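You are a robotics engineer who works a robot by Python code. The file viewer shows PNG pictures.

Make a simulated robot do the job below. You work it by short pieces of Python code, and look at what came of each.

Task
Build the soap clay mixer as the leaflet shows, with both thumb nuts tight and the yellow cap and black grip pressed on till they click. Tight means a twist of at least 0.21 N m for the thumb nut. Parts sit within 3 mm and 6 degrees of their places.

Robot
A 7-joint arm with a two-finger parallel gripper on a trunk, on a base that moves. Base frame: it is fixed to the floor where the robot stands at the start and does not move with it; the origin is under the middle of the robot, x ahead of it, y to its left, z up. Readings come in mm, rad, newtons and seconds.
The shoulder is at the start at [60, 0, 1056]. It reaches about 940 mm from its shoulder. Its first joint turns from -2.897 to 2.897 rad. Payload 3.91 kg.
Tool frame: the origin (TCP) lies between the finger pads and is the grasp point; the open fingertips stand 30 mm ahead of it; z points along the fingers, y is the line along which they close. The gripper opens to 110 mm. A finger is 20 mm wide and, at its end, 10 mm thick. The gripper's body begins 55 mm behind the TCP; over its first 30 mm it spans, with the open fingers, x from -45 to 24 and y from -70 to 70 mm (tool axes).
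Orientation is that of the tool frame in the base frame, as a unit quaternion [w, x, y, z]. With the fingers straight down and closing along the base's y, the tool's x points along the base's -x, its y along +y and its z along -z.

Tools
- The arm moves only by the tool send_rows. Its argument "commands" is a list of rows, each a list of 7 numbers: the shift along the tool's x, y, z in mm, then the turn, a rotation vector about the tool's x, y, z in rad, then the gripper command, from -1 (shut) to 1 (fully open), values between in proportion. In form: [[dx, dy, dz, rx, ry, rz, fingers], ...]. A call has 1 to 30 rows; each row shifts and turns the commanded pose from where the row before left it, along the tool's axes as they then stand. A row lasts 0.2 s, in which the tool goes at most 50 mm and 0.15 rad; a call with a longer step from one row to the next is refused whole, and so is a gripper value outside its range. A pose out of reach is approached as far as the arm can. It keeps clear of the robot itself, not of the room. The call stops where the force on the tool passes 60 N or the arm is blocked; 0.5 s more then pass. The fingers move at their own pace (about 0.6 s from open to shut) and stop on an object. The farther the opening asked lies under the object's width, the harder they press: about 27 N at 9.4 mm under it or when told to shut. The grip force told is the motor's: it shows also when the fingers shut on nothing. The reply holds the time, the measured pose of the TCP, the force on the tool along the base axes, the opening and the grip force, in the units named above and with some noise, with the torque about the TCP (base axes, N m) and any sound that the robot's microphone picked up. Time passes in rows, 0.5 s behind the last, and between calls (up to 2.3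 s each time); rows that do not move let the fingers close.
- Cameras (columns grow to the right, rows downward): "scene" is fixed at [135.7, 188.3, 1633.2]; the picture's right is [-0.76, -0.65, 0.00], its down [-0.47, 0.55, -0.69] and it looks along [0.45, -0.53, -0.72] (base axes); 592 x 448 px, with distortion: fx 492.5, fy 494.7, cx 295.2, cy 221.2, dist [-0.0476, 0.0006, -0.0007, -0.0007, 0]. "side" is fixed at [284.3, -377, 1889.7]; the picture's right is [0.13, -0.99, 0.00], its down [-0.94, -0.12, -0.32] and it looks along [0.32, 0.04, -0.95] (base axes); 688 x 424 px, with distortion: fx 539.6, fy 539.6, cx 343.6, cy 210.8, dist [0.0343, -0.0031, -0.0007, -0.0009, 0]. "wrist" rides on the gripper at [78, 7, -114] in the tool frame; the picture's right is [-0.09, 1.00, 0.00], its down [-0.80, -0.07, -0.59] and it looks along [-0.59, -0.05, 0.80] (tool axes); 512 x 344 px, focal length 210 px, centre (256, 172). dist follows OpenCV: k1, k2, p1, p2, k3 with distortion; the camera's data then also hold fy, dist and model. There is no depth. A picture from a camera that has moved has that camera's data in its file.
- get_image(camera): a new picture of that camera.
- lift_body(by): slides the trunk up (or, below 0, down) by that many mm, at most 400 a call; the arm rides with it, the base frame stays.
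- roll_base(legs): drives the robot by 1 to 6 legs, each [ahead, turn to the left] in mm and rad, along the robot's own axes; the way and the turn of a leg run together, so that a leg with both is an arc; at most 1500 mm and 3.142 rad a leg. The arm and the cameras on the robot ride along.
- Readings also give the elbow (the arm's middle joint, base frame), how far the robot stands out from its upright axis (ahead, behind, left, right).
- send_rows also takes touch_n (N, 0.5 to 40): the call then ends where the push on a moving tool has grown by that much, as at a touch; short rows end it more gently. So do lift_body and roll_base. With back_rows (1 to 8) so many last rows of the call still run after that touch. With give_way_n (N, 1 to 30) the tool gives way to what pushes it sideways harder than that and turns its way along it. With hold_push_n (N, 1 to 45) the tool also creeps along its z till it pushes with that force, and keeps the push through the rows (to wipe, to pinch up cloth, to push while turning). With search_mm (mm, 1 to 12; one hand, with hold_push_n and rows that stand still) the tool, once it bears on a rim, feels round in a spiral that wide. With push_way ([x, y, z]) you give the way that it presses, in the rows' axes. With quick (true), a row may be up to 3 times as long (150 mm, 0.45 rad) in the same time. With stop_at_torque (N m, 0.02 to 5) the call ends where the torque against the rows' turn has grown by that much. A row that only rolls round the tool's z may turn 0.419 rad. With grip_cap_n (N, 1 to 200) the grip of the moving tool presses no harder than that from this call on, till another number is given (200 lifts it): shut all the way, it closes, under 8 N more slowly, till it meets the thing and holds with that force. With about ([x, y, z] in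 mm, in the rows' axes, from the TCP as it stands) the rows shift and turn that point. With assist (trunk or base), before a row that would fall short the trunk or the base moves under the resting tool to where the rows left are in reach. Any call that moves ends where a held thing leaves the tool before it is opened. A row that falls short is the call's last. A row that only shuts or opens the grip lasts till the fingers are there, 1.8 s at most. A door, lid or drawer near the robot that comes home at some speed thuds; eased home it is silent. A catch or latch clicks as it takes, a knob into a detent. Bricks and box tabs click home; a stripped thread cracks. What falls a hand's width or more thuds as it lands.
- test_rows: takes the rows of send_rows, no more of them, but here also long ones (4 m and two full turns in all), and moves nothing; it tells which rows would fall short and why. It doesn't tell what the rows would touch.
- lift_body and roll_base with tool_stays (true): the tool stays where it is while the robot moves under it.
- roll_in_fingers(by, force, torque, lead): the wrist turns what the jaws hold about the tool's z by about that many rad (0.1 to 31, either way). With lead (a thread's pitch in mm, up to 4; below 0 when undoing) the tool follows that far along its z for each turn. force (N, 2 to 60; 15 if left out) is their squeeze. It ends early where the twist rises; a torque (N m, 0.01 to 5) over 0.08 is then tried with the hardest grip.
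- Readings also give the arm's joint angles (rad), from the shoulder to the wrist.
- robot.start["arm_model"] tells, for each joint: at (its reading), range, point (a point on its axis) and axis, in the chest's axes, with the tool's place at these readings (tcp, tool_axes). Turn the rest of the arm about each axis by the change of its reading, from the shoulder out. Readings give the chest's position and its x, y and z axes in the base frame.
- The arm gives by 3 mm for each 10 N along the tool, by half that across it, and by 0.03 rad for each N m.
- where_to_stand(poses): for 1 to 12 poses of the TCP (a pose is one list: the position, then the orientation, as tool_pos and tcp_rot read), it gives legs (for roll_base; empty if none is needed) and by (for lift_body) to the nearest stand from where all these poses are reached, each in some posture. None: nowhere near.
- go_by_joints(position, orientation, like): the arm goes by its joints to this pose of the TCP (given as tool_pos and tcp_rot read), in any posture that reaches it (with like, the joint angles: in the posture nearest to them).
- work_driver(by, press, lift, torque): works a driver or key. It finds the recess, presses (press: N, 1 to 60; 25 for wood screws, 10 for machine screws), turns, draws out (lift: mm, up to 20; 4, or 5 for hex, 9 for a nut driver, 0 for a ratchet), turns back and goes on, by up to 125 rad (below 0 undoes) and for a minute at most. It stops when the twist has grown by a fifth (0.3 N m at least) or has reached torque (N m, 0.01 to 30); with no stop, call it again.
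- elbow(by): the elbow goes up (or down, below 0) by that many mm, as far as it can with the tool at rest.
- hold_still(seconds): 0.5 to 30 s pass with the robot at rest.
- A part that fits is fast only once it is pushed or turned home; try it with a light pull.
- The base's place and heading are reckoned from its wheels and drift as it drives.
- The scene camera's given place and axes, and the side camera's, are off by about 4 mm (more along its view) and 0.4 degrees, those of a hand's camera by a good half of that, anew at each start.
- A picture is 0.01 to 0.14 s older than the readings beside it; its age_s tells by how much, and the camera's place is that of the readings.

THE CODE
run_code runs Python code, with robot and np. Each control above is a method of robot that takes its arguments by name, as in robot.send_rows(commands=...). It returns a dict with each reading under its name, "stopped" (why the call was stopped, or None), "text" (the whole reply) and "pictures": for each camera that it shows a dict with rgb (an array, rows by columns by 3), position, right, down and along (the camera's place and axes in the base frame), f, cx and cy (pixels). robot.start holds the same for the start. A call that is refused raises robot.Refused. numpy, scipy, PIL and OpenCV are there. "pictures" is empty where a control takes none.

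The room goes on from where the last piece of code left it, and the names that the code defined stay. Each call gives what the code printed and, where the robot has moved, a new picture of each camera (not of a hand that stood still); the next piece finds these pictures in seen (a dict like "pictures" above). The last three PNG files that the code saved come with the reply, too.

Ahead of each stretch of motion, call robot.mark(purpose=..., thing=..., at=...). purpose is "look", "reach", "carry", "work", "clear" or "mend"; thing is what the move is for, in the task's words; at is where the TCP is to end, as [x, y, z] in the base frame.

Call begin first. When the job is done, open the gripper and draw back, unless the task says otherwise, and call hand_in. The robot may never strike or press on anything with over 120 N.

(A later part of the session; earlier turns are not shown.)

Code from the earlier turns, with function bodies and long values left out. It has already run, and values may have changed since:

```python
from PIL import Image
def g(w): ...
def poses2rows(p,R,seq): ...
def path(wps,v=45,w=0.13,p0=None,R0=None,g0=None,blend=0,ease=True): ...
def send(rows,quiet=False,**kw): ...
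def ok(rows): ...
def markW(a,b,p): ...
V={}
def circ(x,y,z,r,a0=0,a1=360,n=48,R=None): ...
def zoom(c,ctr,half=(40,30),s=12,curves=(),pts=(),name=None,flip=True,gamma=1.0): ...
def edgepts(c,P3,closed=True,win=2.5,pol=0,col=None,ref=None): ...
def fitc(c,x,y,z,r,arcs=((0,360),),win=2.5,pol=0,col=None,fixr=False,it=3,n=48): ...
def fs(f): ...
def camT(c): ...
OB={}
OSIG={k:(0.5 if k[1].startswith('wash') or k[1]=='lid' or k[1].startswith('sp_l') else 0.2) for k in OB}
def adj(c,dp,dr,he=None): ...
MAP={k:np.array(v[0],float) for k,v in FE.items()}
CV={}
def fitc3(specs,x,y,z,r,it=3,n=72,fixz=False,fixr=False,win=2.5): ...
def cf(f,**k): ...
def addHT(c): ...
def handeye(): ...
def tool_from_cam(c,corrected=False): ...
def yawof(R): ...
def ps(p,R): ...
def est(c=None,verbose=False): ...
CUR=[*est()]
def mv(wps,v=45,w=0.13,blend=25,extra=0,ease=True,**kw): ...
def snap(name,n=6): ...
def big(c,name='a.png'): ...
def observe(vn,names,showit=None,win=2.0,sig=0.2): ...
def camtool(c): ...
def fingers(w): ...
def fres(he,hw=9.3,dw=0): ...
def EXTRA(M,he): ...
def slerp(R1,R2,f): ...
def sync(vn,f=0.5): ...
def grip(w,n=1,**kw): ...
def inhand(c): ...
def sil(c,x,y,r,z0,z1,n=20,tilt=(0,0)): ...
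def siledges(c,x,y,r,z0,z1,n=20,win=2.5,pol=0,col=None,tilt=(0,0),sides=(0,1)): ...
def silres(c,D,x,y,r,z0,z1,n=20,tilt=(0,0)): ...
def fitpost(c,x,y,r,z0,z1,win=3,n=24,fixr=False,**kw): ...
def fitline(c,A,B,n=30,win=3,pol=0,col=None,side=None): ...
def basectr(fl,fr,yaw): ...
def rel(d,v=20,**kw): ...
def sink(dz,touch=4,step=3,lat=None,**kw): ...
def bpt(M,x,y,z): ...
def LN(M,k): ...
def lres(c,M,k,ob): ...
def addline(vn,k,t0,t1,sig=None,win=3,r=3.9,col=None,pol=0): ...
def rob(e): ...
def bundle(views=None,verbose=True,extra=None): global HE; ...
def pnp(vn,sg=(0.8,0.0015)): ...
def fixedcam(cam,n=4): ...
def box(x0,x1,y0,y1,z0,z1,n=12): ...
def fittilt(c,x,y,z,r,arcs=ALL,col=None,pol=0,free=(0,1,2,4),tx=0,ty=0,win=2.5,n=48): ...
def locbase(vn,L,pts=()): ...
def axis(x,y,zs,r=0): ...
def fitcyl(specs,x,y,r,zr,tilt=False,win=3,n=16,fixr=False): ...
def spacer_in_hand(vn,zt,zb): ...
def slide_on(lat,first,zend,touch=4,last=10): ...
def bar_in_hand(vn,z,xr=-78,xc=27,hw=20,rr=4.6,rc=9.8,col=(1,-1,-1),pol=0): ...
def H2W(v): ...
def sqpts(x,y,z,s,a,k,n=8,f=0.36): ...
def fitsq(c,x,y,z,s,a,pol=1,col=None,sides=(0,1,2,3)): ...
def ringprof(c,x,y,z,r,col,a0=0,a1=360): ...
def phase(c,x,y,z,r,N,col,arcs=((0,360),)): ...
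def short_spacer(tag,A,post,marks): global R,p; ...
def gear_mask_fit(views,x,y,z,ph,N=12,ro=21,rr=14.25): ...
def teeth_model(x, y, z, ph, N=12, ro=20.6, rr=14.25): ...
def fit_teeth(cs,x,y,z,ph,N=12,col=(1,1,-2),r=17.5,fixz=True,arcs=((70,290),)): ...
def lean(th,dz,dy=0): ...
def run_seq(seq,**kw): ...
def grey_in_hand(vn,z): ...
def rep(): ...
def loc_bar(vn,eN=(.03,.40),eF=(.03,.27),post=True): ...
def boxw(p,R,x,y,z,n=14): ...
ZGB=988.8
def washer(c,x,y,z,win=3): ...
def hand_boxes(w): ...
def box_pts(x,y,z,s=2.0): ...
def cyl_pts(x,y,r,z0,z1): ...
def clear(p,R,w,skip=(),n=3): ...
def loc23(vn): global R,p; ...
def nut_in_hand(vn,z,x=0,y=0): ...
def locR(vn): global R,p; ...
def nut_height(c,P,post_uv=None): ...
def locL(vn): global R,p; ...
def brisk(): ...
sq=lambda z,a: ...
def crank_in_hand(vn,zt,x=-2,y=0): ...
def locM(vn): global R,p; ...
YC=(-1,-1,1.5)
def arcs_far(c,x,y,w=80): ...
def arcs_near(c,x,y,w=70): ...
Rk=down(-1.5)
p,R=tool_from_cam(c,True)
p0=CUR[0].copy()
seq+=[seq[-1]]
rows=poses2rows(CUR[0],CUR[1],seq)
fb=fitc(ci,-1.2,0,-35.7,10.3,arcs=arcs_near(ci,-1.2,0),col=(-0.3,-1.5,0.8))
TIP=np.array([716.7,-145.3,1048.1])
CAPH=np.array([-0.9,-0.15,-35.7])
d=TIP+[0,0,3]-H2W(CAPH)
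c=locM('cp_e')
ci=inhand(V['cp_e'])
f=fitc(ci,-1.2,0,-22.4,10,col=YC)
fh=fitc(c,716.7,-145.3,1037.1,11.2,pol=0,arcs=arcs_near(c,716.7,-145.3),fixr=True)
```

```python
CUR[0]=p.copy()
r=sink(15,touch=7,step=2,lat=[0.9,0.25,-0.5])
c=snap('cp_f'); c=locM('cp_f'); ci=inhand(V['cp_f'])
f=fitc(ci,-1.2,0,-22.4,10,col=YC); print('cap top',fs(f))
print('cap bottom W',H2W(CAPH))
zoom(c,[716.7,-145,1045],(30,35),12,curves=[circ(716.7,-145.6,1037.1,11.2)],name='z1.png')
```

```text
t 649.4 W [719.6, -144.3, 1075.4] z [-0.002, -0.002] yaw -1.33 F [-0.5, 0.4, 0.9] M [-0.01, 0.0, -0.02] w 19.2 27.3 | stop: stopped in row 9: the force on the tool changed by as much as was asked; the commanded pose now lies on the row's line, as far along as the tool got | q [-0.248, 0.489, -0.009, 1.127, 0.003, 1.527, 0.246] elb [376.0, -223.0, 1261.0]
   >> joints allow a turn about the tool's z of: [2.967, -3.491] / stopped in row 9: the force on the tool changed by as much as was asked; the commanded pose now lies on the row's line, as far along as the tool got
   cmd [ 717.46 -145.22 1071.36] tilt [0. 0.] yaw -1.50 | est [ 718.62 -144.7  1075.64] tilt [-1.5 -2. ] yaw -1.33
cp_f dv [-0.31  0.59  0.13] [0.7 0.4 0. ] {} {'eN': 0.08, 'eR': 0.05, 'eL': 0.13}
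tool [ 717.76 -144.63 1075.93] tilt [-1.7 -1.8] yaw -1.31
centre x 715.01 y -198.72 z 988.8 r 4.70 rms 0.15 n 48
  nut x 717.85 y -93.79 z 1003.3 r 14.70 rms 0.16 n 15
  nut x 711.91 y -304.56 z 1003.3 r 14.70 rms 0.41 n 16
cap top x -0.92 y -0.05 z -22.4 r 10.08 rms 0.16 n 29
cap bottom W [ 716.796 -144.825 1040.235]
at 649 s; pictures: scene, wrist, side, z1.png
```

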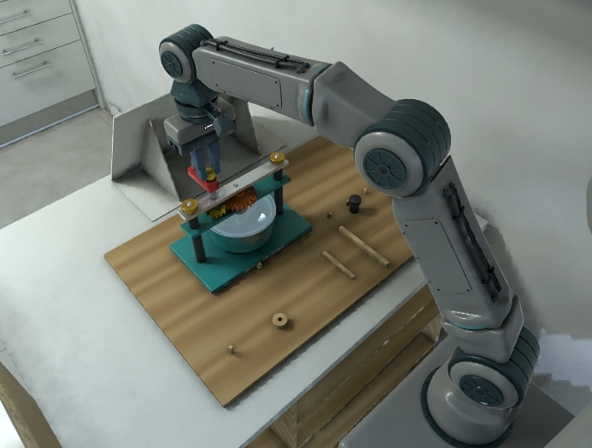

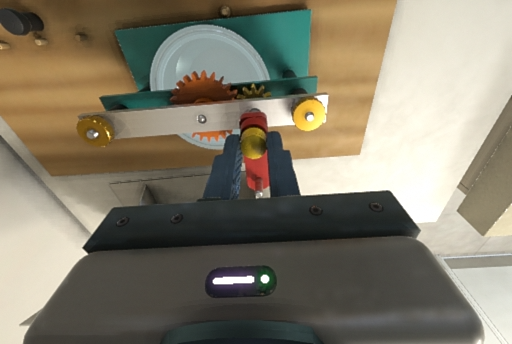

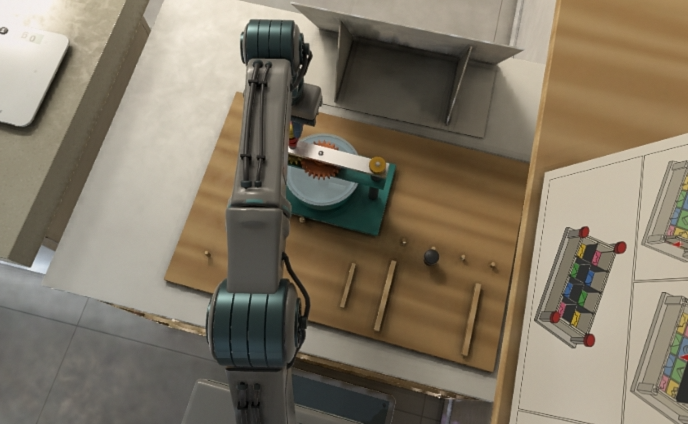

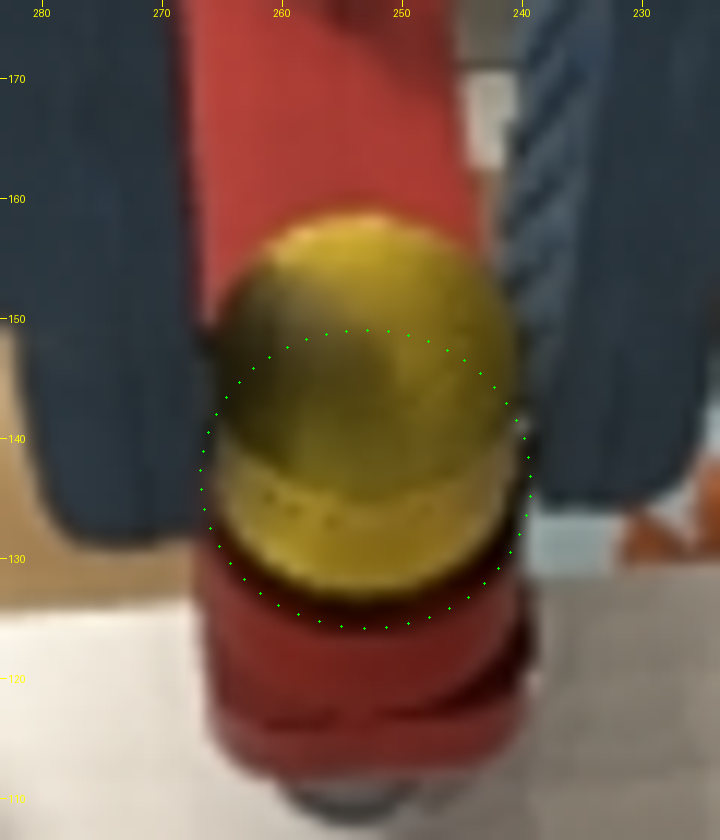

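```python
markW('work','yellow cap',[717.7,-144.8,1072.5])
CUR[0]=p.copy()
r=sink(6.5,touch=25,step=1.0)
print(r['text'])
c=snap('cp_g'); c=locM('cp_g'); ci=inhand(V['cp_g'])
for zz in (-22.4,-20,-18): print('cap top',fs(fitc(ci,-0.9,0,zz,10,col=YC)))
zoom(c,[716.7,-145,1045],(30,35),12,curves=[circ(716.7,-145.6,1037.1,11.2)],name='z1.png')
```

```text
t 650.9 W [717.5, -144.0, 1075.5] z [0.004, -0.0] yaw -1.33 F [1.7, 0.0, 11.2] M [0.03, -0.0, -0.03] w 19.2 27.2 | stop: None | q [-0.248, 0.485, -0.009, 1.138, 0.003, 1.517, 0.246] elb [373.0, -224.0, 1261.0]
   >> joints allow a turn about the tool's z of: [2.967, -3.491] / heard: snap
   cmd [ 717.76 -144.63 1069.43] tilt [-1.5 -2. ] yaw -1.33 | est [ 717.44 -144.69 1074.93] tilt [ 3.5 -0.4] yaw -1.36
t: 650.9
tool_pos: [992.9, -187.3, 1075.5]
tcp_rot: [0.002, -0.016, 1.0, 0.0]
ft_force: [1.7, 0.1, 11.2]
moment: [0.03, 0.0, -0.03]
grip_width: 19.2
grip_force: 27.2
joint angles: [-0.248, 0.485, -0.009, 1.138, 0.003, 1.517, 0.246]
elbow: [653.2, -286.7, 1260.6]
joints allow a turn about the tool's z of: [2.967, -3.491]
trunk travel left (down, up): [-387.0, 223.0]
robot x, y, heading: [388.5, -346.1, 0.038]
stands out: [652.0, 250.0, 258.0, 258.0]
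chest position: [392.3, -345.8, 941.2]
chest axes: [[0.9993, 0.0376, 0.0006], [-0.0376, 0.9993, 0.0001], [-0.0006, -0.0001, 1.0]]
heard: snap
cp_g dv [-0.5   0.26  0.23] [0.2 0.6 0.1] {} {'eN': 0.15, 'eR': 0.16, 'eL': 0.13}
tool [ 717.04 -144.97 1074.83] tilt [3.5 0.1] yaw -1.38
centre x 714.93 y -199.01 z 988.8 r 4.63 rms 0.15 n 48
  nut x 717.83 y -93.86 z 1003.3 r 14.70 rms 0.13 n 16
  nut x 712.33 y -303.80 z 1003.3 r 14.70 rms 0.37 n 15
cap top x -0.62 y -0.38 z -22.4 r 9.78 rms 0.21 n 28
cap top x -1.99 y -0.22 z -20.0 r 9.59 rms 0.19 n 29
cap top x 1.23 y -0.69 z -18.0 r 10.12 rms 0.27 n 18
at 651 s; pictures: scene, wrist, side, z1.png
```

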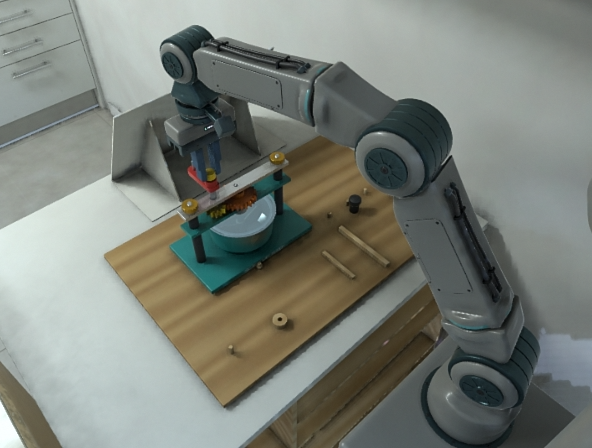

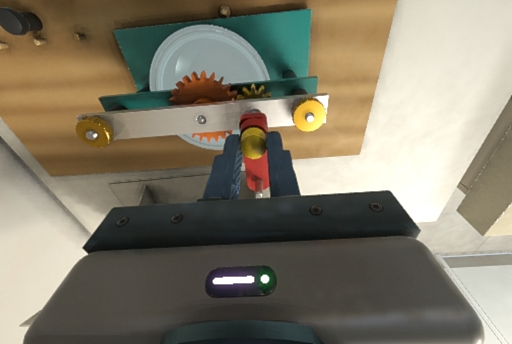

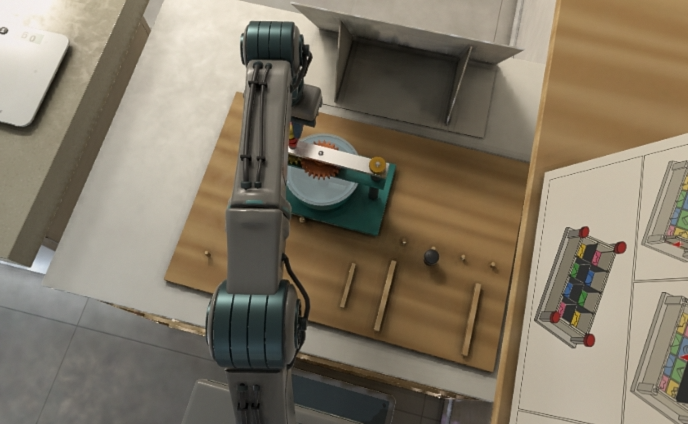

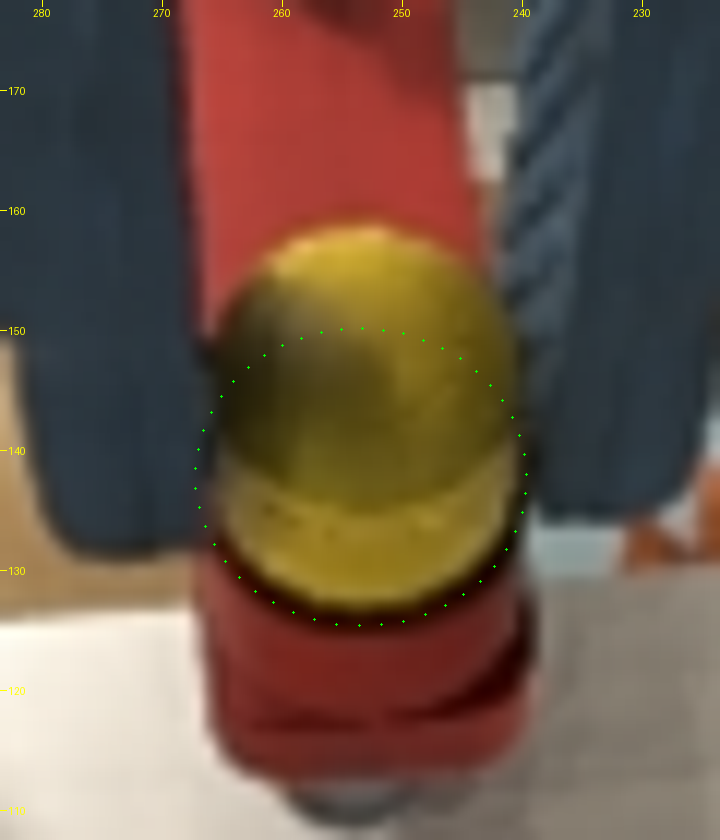

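```python
markW('work','yellow cap',[717.4,-144.8,1078])
r=send([[0,0,-2.7,0,0,0,-1],[0,0,-2.7,0,0,0,-1]]); print(ps(*est()))
r=send([[0,0,-1,0,0,0,-1]]*3+[[0,0,0,0,0,0,-1]]*2,touch_n=3); print(ps(*est()))
c=snap('cp_h'); c=locM('cp_h'); ci=inhand(V['cp_h'])
print('cap top',fs(fitc(ci,-0.9,0,-22.4,10,col=YC)))
A=zoom(CV['cp_g'],[254,135],(25,32),12); B=zoom(c,[254,135],(25,32),12)
I=Image.new('RGB',(A.width*2,A.height)); I.paste(A,(0,0)); I.paste(B,(A.width,0)); I.save('z1.png')
```

```text
t 651.6 W [717.8, -143.9, 1075.5] z [0.0, 0.0] yaw -1.33 F [0.1, -0.4, 0.7] M [-0.0, -0.01, 0.02] w 19.2 26.4 | stop: None | q [-0.248, 0.487, -0.009, 1.134, 0.003, 1.522, 0.246] elb [373.0, -224.0, 1261.0]
   >> joints allow a turn about the tool's z of: [2.967, -3.491]
[ 717.74 -144.6  1074.97] tilt [-1.1 -1. ] yaw -1.35
t 652.7 W [717.4, -144.4, 1076.7] z [-0.002, 0.0] yaw -1.33 F [-0.1, -0.2, -1.1] M [-0.0, -0.02, 0.0] w 19.2 27.2 | stop: None | q [-0.248, 0.489, -0.009, 1.124, 0.003, 1.531, 0.246] elb [375.0, -215.0, 1256.0]
   >> mean force: [-0.15, -0.08, -1.13] / joints allow a turn about the tool's z of: [2.967, -3.491]
[ 718.05 -144.42 1076.95] tilt [-1.9 -1.2] yaw -1.33
cp_h dv [-0.7   0.04 -0.06] [ 0.1  0.8 -0.3] {} {'eN': 0.13, 'eR': 0.2, 'eL': 0.05}
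tool [ 717.93 -144.31 1077.3 ] tilt [-2.3 -1.7] yaw -1.32
centre x 715.11 y -198.82 z 988.8 r 4.66 rms 0.16 n 48
  nut x 718.02 y -93.77 z 1003.3 r 14.70 rms 0.15 n 16
  nut x 712.80 y -303.72 z 1003.3 r 14.70 rms 0.49 n 16
cap top x -0.96 y -0.06 z -22.4 r 10.13 rms 0.16 n 28
at 653 s; pictures: scene, wrist, side, z1.png
```

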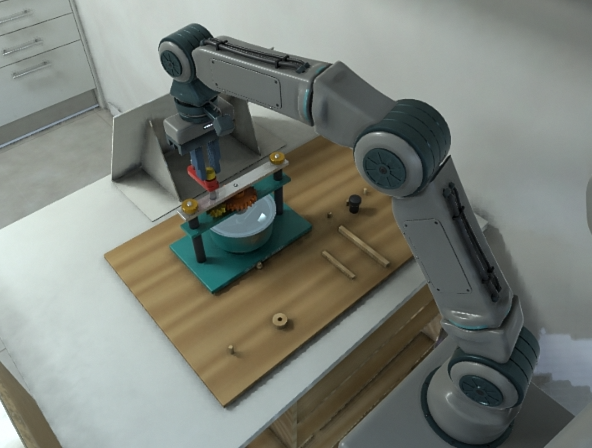

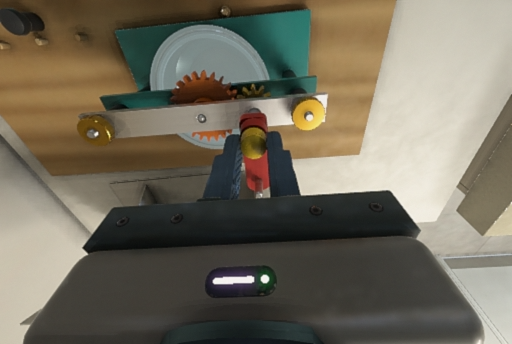

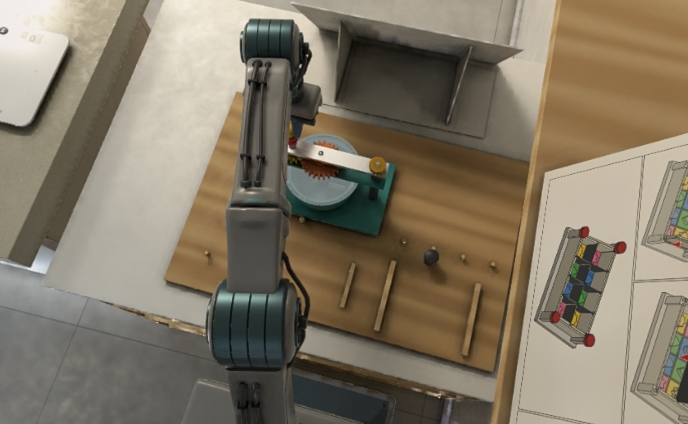

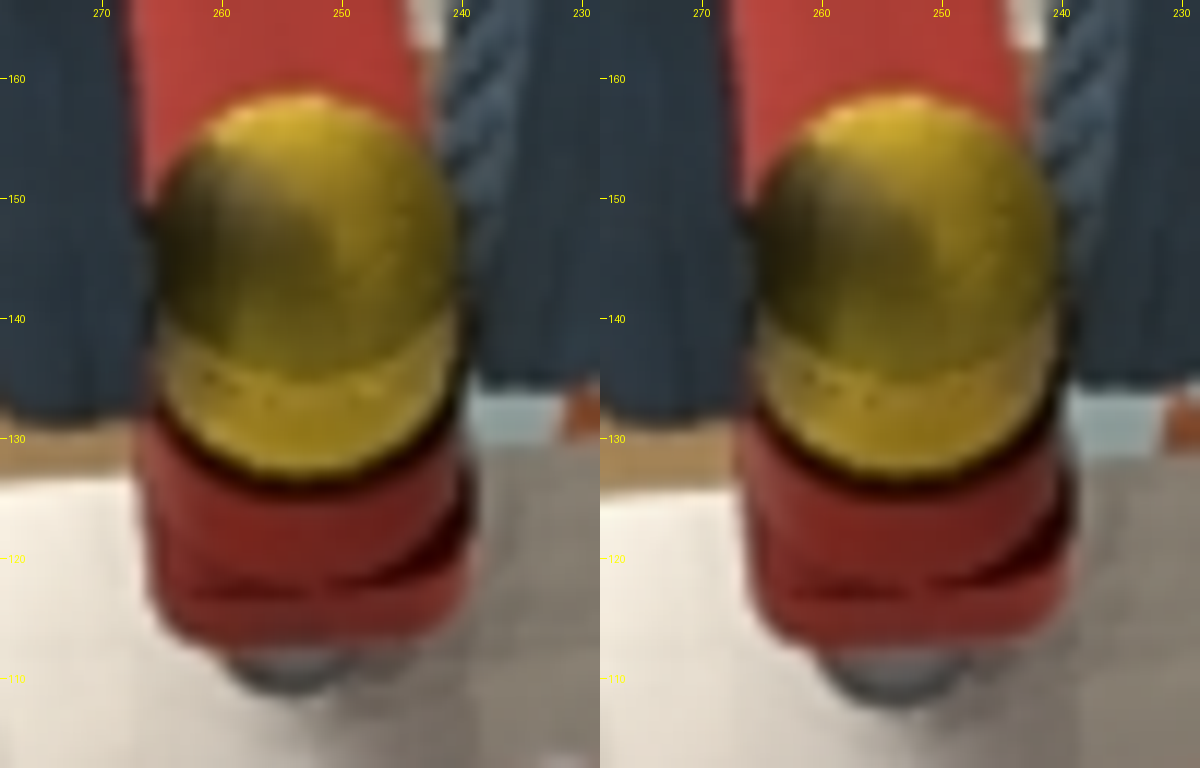

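```python
CUR[0]=p.copy(); CUR[1]=est()[1]
r=sink(3.2,touch=3,step=1.2)
p0=est()[0]; CUR[0]=p0.copy()
markW('clear','yellow cap',[p0[0]-4,p0[1]-6,1112])
seq=[(p0.copy(),CUR[1],g(25)),(p0+[0,0,1],CUR[1],g(31)),(p0+[0,0,12],CUR[1],g(34)),(p0+[-4,-6,36],CUR[1],g(38))]
wps=[([690,-215,1118],Rk,g(42)),([630,-380,1060],Rk,g(42)),([610.8,-443.5,965],Rk,g(42)),([610.8,-443.5,922],Rk,g(42))]
seq2=path(wps,v=45,p0=seq[-1][0],R0=CUR[1],g0=g(38),blend=25); seq2+=[seq2[-1]]
print(min((clear(s[0],s[1],42)[0],np.round(s[0]).tolist()) for s in seq2))
rows=poses2rows(CUR[0],CUR[1],seq+seq2); assert ok(rows)
r=send(rows[:4],quiet=True); assert not r['stopped']
markW('reach','black grip',[610.8,-443.5,884])
r=send(rows[4:]); CUR[:]=seq2[-1][:2]; print(ps(*est()))
c=snap('kn_a'); big(c,'b.png')
sc_=fixedcam('scene'); sd_=fixedcam('side')
```

```text
t 653.5 W [719.3, -143.1, 1074.7] z [-0.002, 0.0] yaw -1.33 F [-1.3, -0.1, 0.2] M [-0.02, 0.04, 0.05] w 19.2 26.9 | stop: None | q [-0.25, 0.49, -0.009, 1.129, 0.003, 1.524, 0.248] elb [376.0, -223.0, 1259.0]
   >> joints allow a turn about the tool's z of: [2.967, -3.491]
   cmd [ 717.93 -144.31 1074.1 ] tilt [-1.9 -1.2] yaw -1.33 | est [ 718.38 -143.41 1074.7 ] tilt [-1.5 -1.7] yaw -1.35
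((23.8, 'knob', 'fR'), [611.0, -444.0, 922.0])
t 658.0 W [608.9, -443.0, 922.9] z [-0.002, 0.0] yaw -1.33 F [0.2, -0.4, -0.1] M [0.0, 0.04, -0.01] w 42.0 0.1 | stop: None | q [0.222, 0.339, -0.168, 1.82, 0.063, 0.99, -0.407] elb [326.0, -315.0, 1285.0]
   >> joints allow a turn about the tool's z of: [4.363, -2.793]
[ 608.91 -443.49  921.78] tilt [-2.6 -1.5] yaw -1.38
at 658 s; pictures: scene, wrist, side, b.png
```

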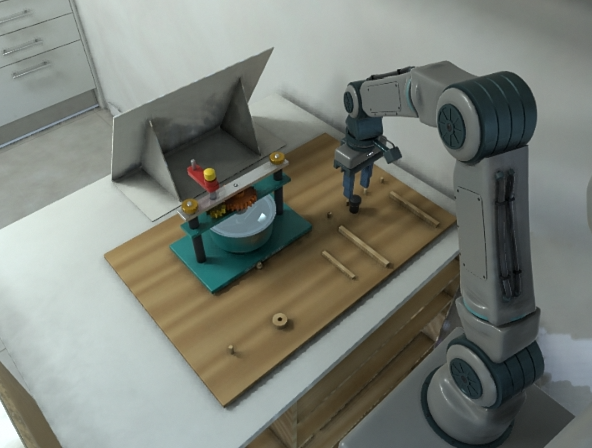

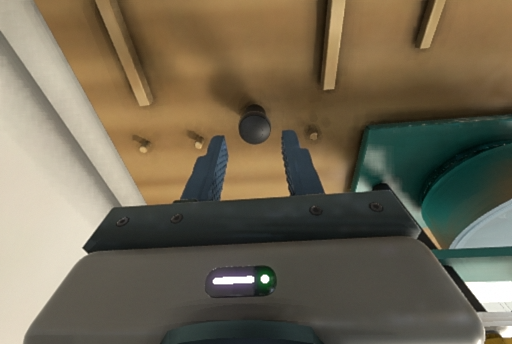

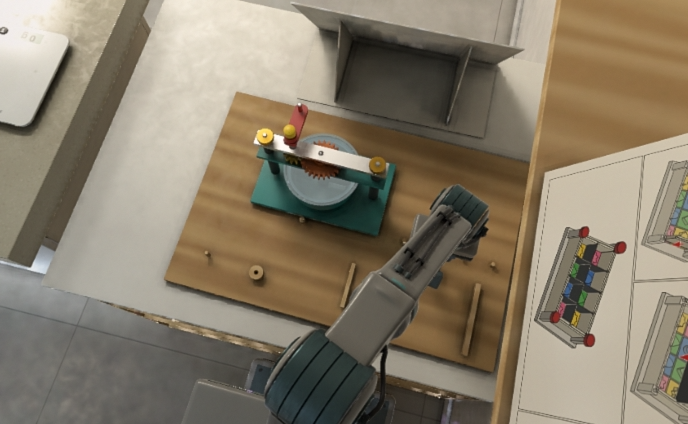

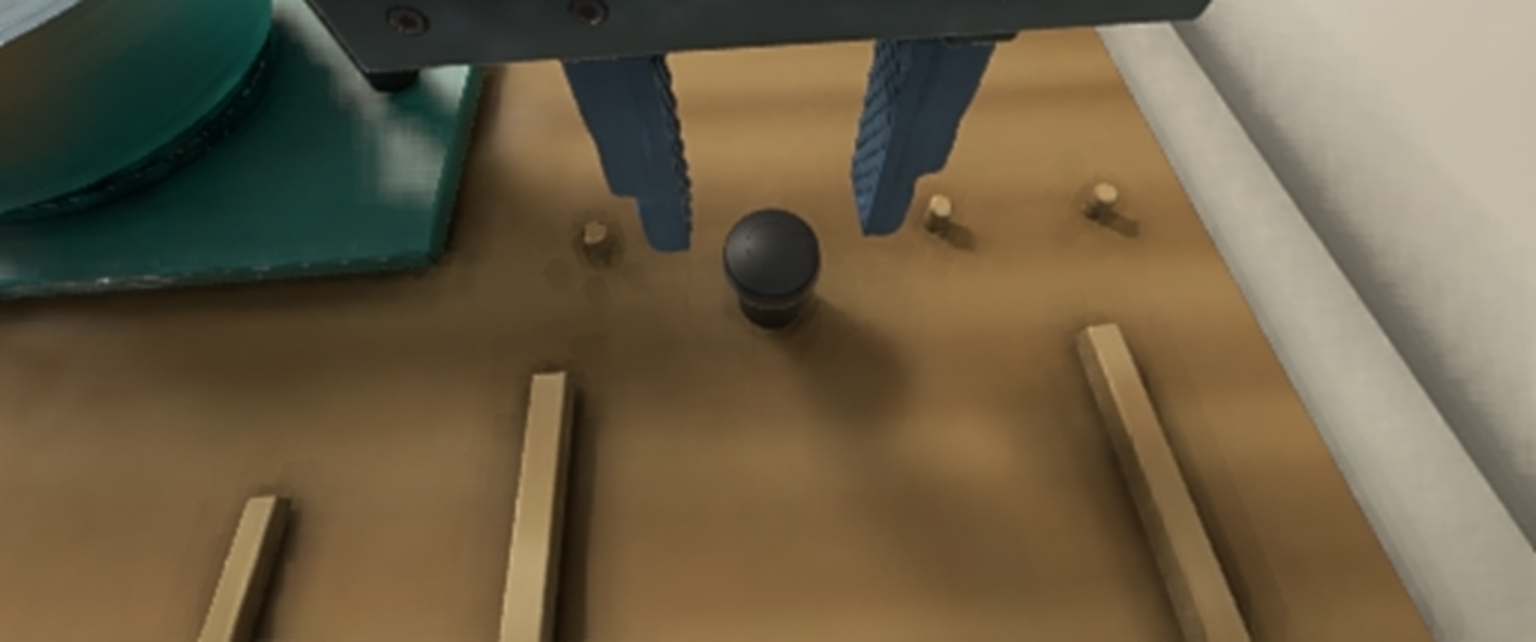

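```python
c=CV['kn_a']; p,R=tool_from_cam(c,True); print(ps(p,R))
for z in (866,867.2,868.5):
    print(z,'far',fs(fitc(c,610.5,-443.5,z,14,arcs=arcs_far(c,610.5,-443.5),win=3)),'| all',fs(fitc(c,610.5,-443.5,z,14,win=2)))
print('bottom near',fs(fitc(c,610.5,-443.5,830.6,10.3,arcs=arcs_near(c,610.5,-443.5))))
zoom(c,[610.5,-443.5,850],(28,28),14,curves=[circ(610.5,-443.5,867.2,14),circ(610.5,-443.5,858,14),circ(610.5,-443.5,830.6,10.3)],name='z1.png',gamma=0.6)
ims=[zoom(CV[v],[773,-146.5,1038],(14,20),14,curves=[circ(773,-146.5,1046,3.5,0,360,16),circ(773,-146.5,1025.3,3.5,0,360,16)]) for v in ('cp_d','cp_e','cp_g')]
I=Image.new('RGB',(ims[0].width*3,ims[0].height))
for i,a in enumerate(ims): I.paste(a,(i*a.width,0))
I.save('z2.png')
A=zoom(sc_,[200,170],(25,25),12,flip=False,curves=[circ(773,-146.5,1046,3.5,0,360,16),circ(716.7,-145,1052.4,10)]);B=zoom(sd_,[294,118],(25,25),12,flip=False,curves=[circ(773,-146.5,1046,3.5,0,360,16),circ(716.7,-145,1052.4,10)])
I=Image.new('RGB',(A.width*2,A.height)); I.paste(A,(0,0)); I.paste(B,(A.width,0)); I.save('z3.png')
for zt in (1110,1118,1125): print(zt, ok(poses2rows(CUR[0],CUR[1],path([([620,-420,1020],None,-1),([690,-280,1125],None,-1),([773,-146.5,zt],None,-1)],p0=CUR[0],R0=CUR[1],blend=25))))
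```

```text
[ 608.71 -443.14  921.43] tilt [-2.9 -2.5] yaw -1.32
866 far x 608.93 y -443.42 z 866.0 r 14.21 rms 0.03 n 21 | all x 609.61 y -443.57 z 866.0 r 13.74 rms 0.27 n 42
867.2 far x 608.37 y -443.35 z 867.2 r 14.11 rms 0.03 n 21 | all x 609.04 y -443.49 z 867.2 r 13.63 rms 0.26 n 42
868.5 far x 607.77 y -443.25 z 868.5 r 14.00 rms 0.04 n 21 | all x 608.43 y -443.37 z 868.5 r 13.54 rms 0.28 n 42
bottom near x 608.54 y -443.59 z 830.6 r 10.66 rms 0.13 n 18
1110 True
1118 True
1125 True
at 658 s; pictures: scene, wrist, side, z1.png, z2.png, z3.png
```

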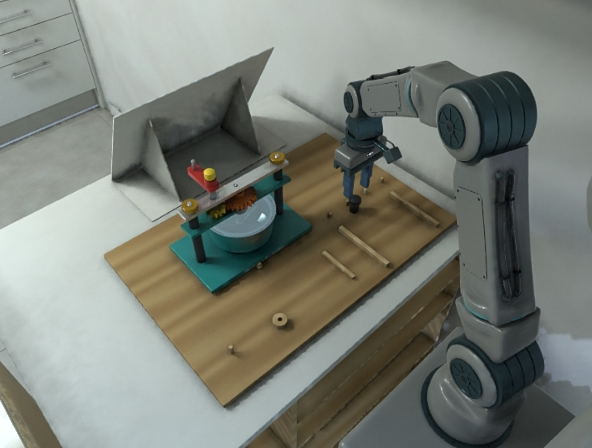

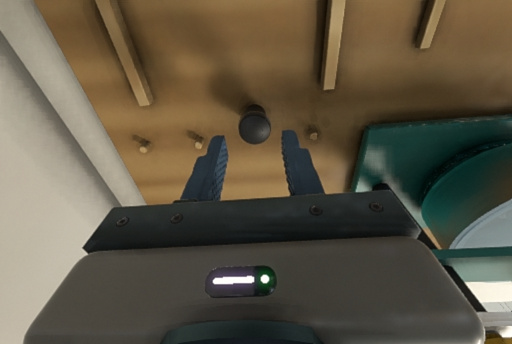

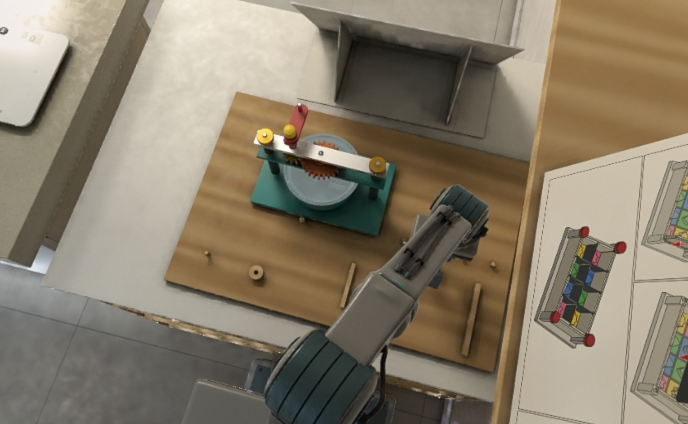

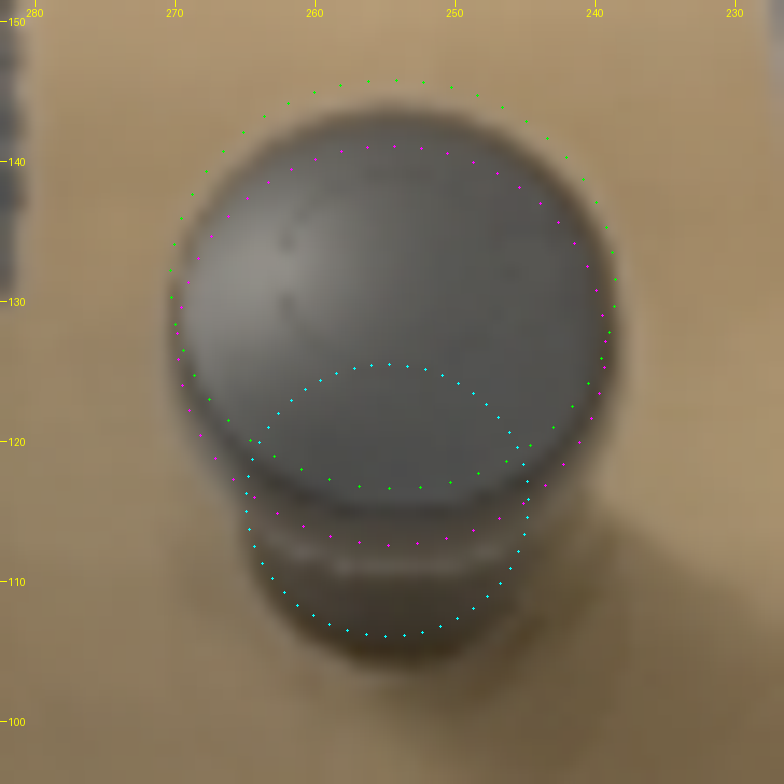

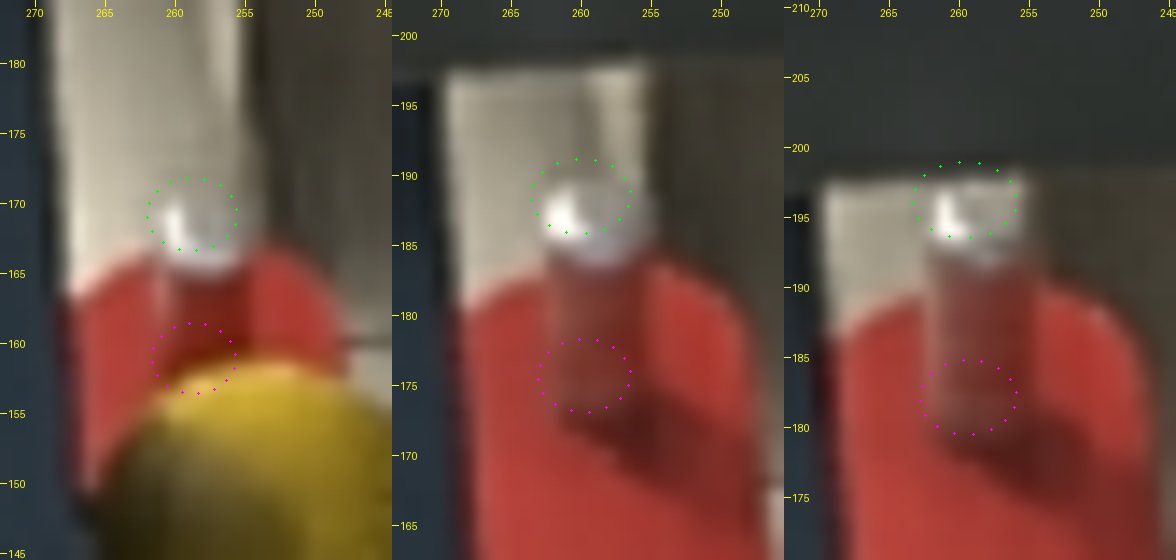

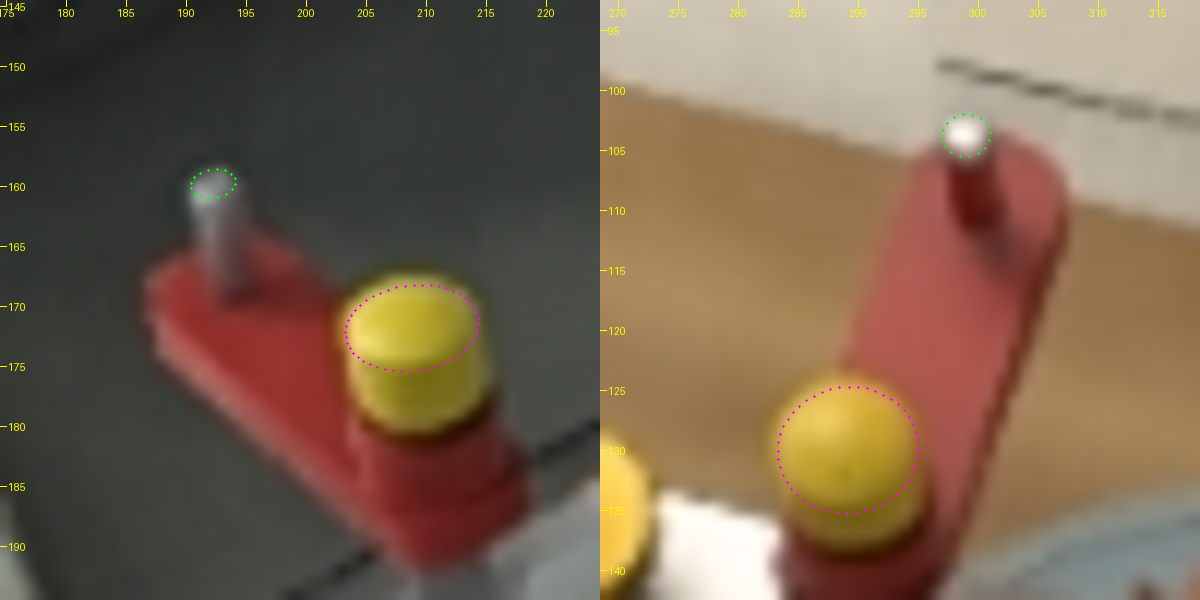

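```python
c=CV['kn_a']; p,R=tool_from_cam(c,True); CUR[0]=p.copy()
markW('reach','black grip',[608.4,-443.45,875])
r=mv([([608.4,-443.45,905],None,g(40)),([608.4,-443.45,875],None,g(37))],v=18,blend=6,extra=1)
c=snap('kn_b'); ci=inhand(V['kn_b']); e=est(); print(ps(*tool_from_cam(c,True)))
zz=867.2-e[0][2]; zb=830.6-e[0][2]
f=fitc(ci,0,0,zz,14,arcs=arcs_far(ci,0,0),win=3); print(fs(f))
fb=fitc(ci,0,0,zb,10.6,arcs=arcs_near(ci,0,0),win=3); print(fs(fb))
zoom(ci,[0,0,-20],(45,40),9,curves=[circ(f['x'],f['y'],zz,14),circ(f['x'],f['y'],zb,10.6)],name='z1.png',gamma=0.6)
if abs(f['x'])<2.5 and abs(f['y'])<2: r=grip(0,1)
```

```text
t 659.6 W [609.4, -444.7, 876.6] z [-0.004, -0.002] yaw -1.45 F [0.9, 0.2, 0.8] M [0.01, 0.03, 0.02] w 37.5 0.0 | stop: None | q [0.23, 0.401, -0.161, 1.873, 0.077, 0.876, -0.421] elb [348.0, -319.0, 1277.0]
   >> joints allow a turn about the tool's z of: [4.189, -3.491]
   cmd [ 608.4  -443.45  875.  ] tilt [0. 0.] yaw -1.50 | est [ 609.48 -444.77  876.23] tilt [-3.5 -2.4] yaw -1.40
[ 609.72 -444.5   876.42] tilt [-3. -3.] yaw -1.34
x 0.07 y 0.88 z -9.0 r 14.01 rms 0.05 n 21
x 1.15 y 1.16 z -45.6 r 11.76 rms 0.33 n 15
t 660.2 W [609.4, -444.6, 876.5] z [-0.004, -0.002] yaw -1.45 F [-0.3, 0.1, 0.6] M [-0.02, 0.03, 0.01] w 28.2 27.5 | stop: None | q [0.23, 0.401, -0.161, 1.873, 0.077, 0.876, -0.421] elb [348.0, -319.0, 1277.0]
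   >> mean force: [-0.11, 0.31, 0.14] / joints allow a turn about the tool's z of: [4.189, -3.491]
at 660 s; pictures: scene, wrist, side, z1.png
```

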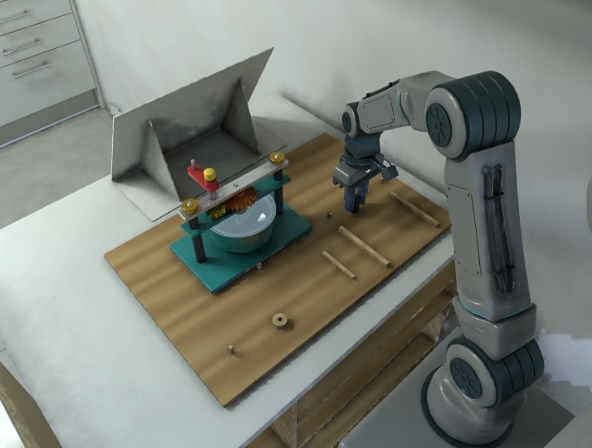

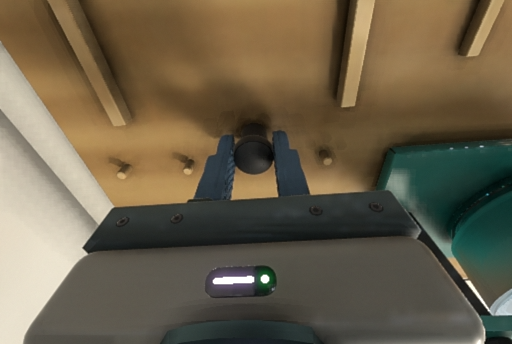

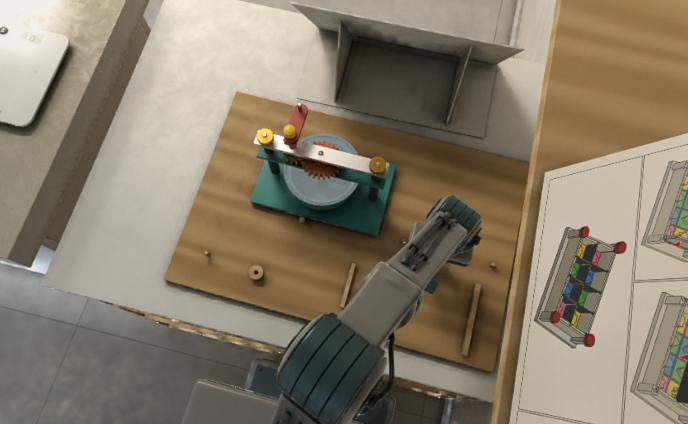

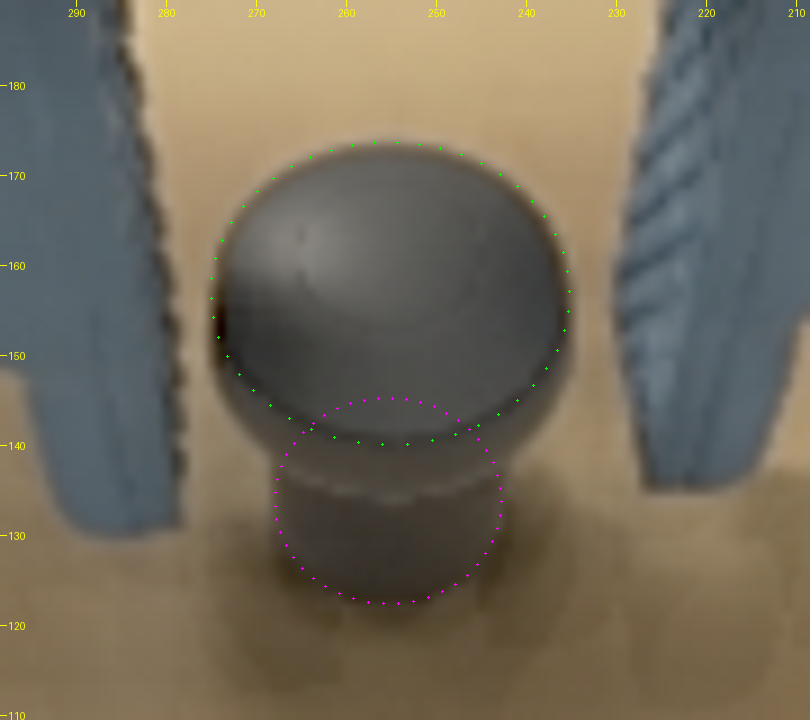

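```python
markW('carry','black grip',[773,-147,1072])
CUR[0]=est()[0]; p0=CUR[0].copy()
seq=[(p0+[0,0,5],CUR[1],-1),(p0+[0,0,18],CUR[1],-1)]
s2=path([(p0+[0,0,45],None,-1),([622,-420,1015],None,-1),([680,-300,1112],None,-1),([755,-180,1123],None,-1),([773,-147,1119],None,-1)],v=45,p0=p0+[0,0,18],R0=CUR[1],blend=25)
seq+=s2+[s2[-1]]
print(min((clear(s[0]+[0,0,-14],s[1],28,skip=('knob',))[0],np.round(s[0]).tolist()) for s in seq[2:]))
rows=poses2rows(CUR[0],CUR[1],seq); assert ok(rows)
r=send(rows); CUR[:]=seq[-1][:2]; print(ps(*est()))
c=snap('kn_c'); big(c,'b.png')
```

```text
((26.4, 'peg2', 'fR'), [610.0, -444.0, 915.0])
t 663.6 W [773.0, -146.9, 1118.6] z [-0.004, -0.002] yaw -1.45 F [-0.5, -0.4, -0.1] M [0.02, 0.03, 0.02] w 28.2 27.3 | stop: None | q [-0.225, 0.768, -0.021, 0.517, 0.014, 1.861, 0.22] elb [456.0, -211.0, 1190.0]
   >> joints allow a turn about the tool's z of: [2.967, -3.316]
[ 772.67 -146.94 1118.6 ] tilt [-3.6 -2.3] yaw -1.39
at 664 s; pictures: scene, wrist, side, b.png
```

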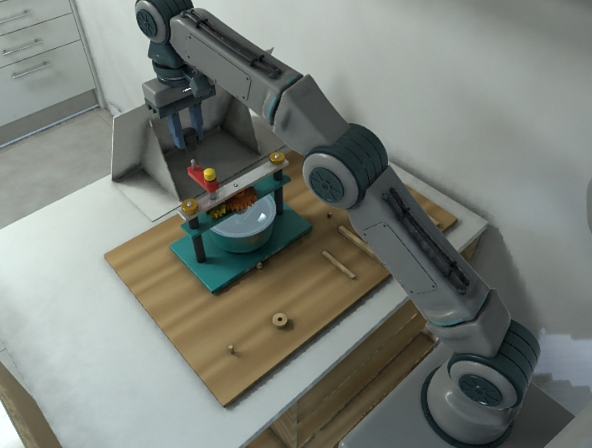

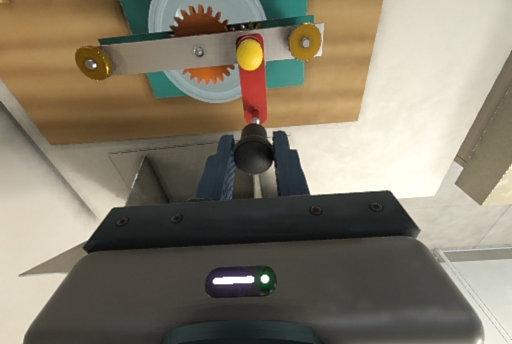

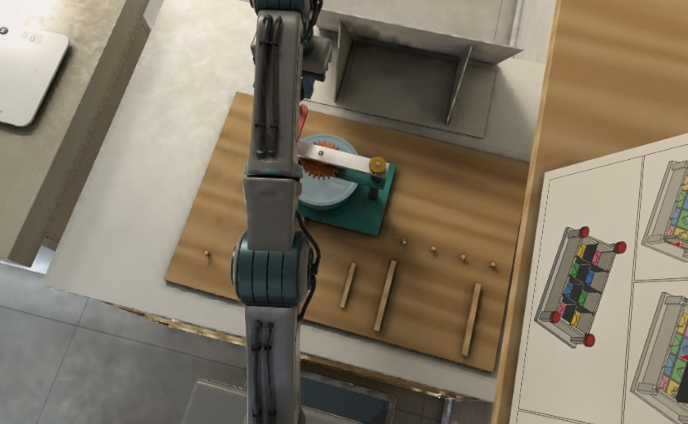

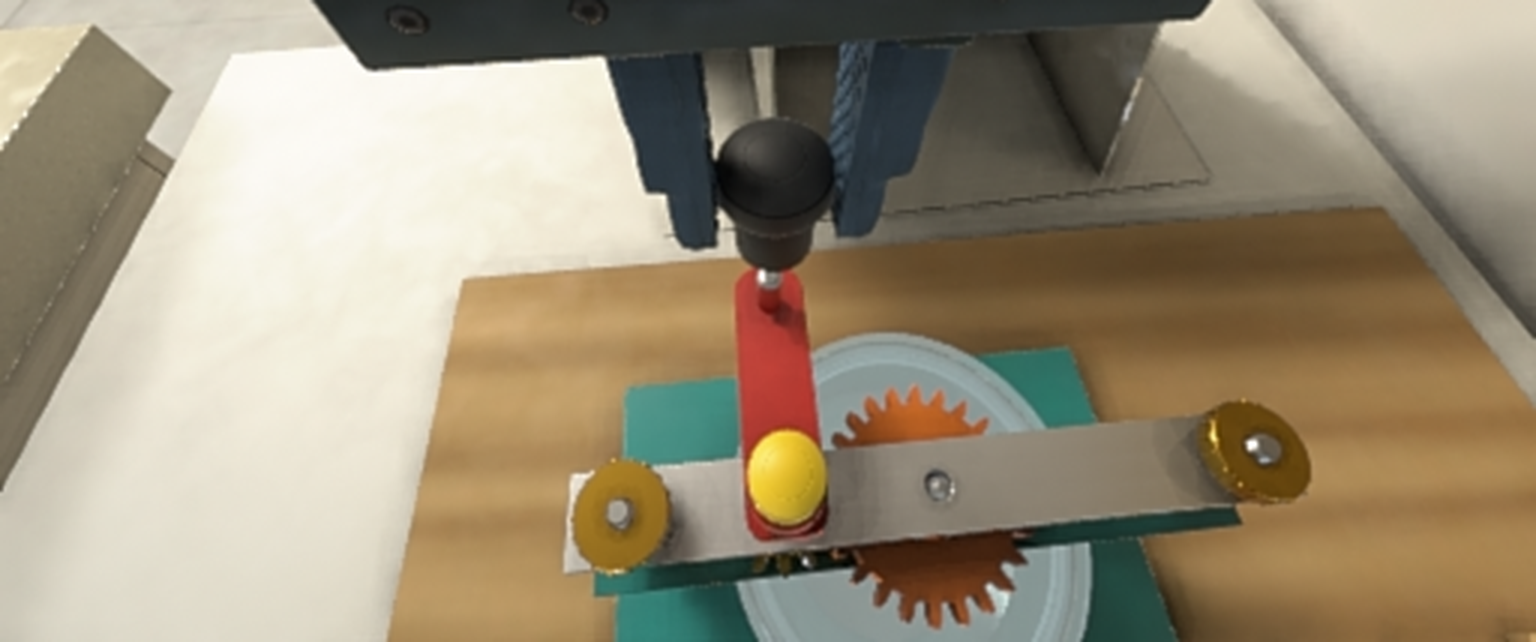

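```python
c=CV['kn_c']; print(ps(*tool_from_cam(c,True)))
MAP['gC_']=np.array([715.05,-198.93,ZGB]); MAP['nL_']=np.array([717.85,-93.9,1003.3]); MAP['nR_']=np.array([712.2,-304.2,1003.3])
def locK(vn):
    global p,R
    c=CV[vn]
    for it in range(2):
        fC=fitc(c,715.05,-198.93,ZGB,4.6,pol=1); fL=fitc(c,717.85,-93.9,1003.3,14.7,pol=0,arcs=((-70,70),),fixr=True); fR=fitc(c,712.2,-304.2,1003.3,14.7,pol=0,arcs=((-70,70),),fixr=True)
        for k,f,s in (('gC_',fC,0.15),('nL_',fL,0.25),('nR_',fR,0.35)):
            if f is not None: OB[(vn,k)]=f['uv']; OSIG[(vn,k)]=s; print(k,fs(f))
        c=pnp(vn)
    p,R=tool_from_cam(c,True); print('tool',ps(p,R)); return c
c=locK('kn_c'); ci=inhand(V['kn_c'])
f=fitc(ci,0,0,-9,14,arcs=arcs_far(ci,0,0),win=3); print('head',fs(f))
fb=fitc(ci,0,0,-45.6,10.6,arcs=((100,160),(200,260)),win=2); print('foot',fs(fb))
fb=fitc(ci,0,0,-45.6,10.6,arcs=((100,160),(200,260)),win=2,fixr=True); print('foot',fs(fb))
zoom(c,[773,-147,1060],(22,32),14,curves=[circ(773,-147,1045,3.8,0,360,16),circ(773,-147,1025.3,3.8,0,360,16)],name='z1.png',gamma=0.7)
zoom(ci,[0,0,-30],(28,35),12,curves=[circ(f['x'],f['y'],-9,14),circ(fb['x'],fb['y'],-45.6,10.6)],name='z2.png',gamma=0.6)
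```

```text
[ 772.71 -146.96 1118.93] tilt [-2.9 -3. ] yaw -1.36
gC_ x 715.56 y -198.50 z 988.8 r 4.68 rms 0.30 n 47
nL_ x 718.29 y -93.90 z 1003.3 r 14.70 rms 0.36 n 18
nR_ x 712.38 y -305.17 z 1003.3 r 14.70 rms 0.26 n 16
kn_c dv [-0.37 -0.28 -0.08] [0.3 0.4 0.5] {'gC_': 0.26, 'nL_': 0.24, 'nR_': 1.15} {}
gC_ x 715.12 y -198.69 z 988.8 r 4.69 rms 0.30 n 47
nL_ x 717.78 y -94.10 z 1003.3 r 14.70 rms 0.37 n 18
nR_ x 711.97 y -305.27 z 1003.3 r 14.70 rms 0.26 n 16
kn_c dv [-0.36 -0.29 -0.1 ] [0.3 0.4 0.5] {'gC_': 0.25, 'nL_': 0.23, 'nR_': 1.14} {}
tool [ 772.31 -147.18 1118.79] tilt [-3.3 -2.7] yaw -1.33
head x 0.07 y -0.55 z -9.0 r 14.08 rms 0.14 n 21
foot x 0.60 y -0.69 z -45.6 r 10.91 rms 0.10 n 16
foot x 0.18 y -0.69 z -45.6 r 10.60 rms 0.15 n 16
at 664 s; pictures: z1.png, z2.png
```

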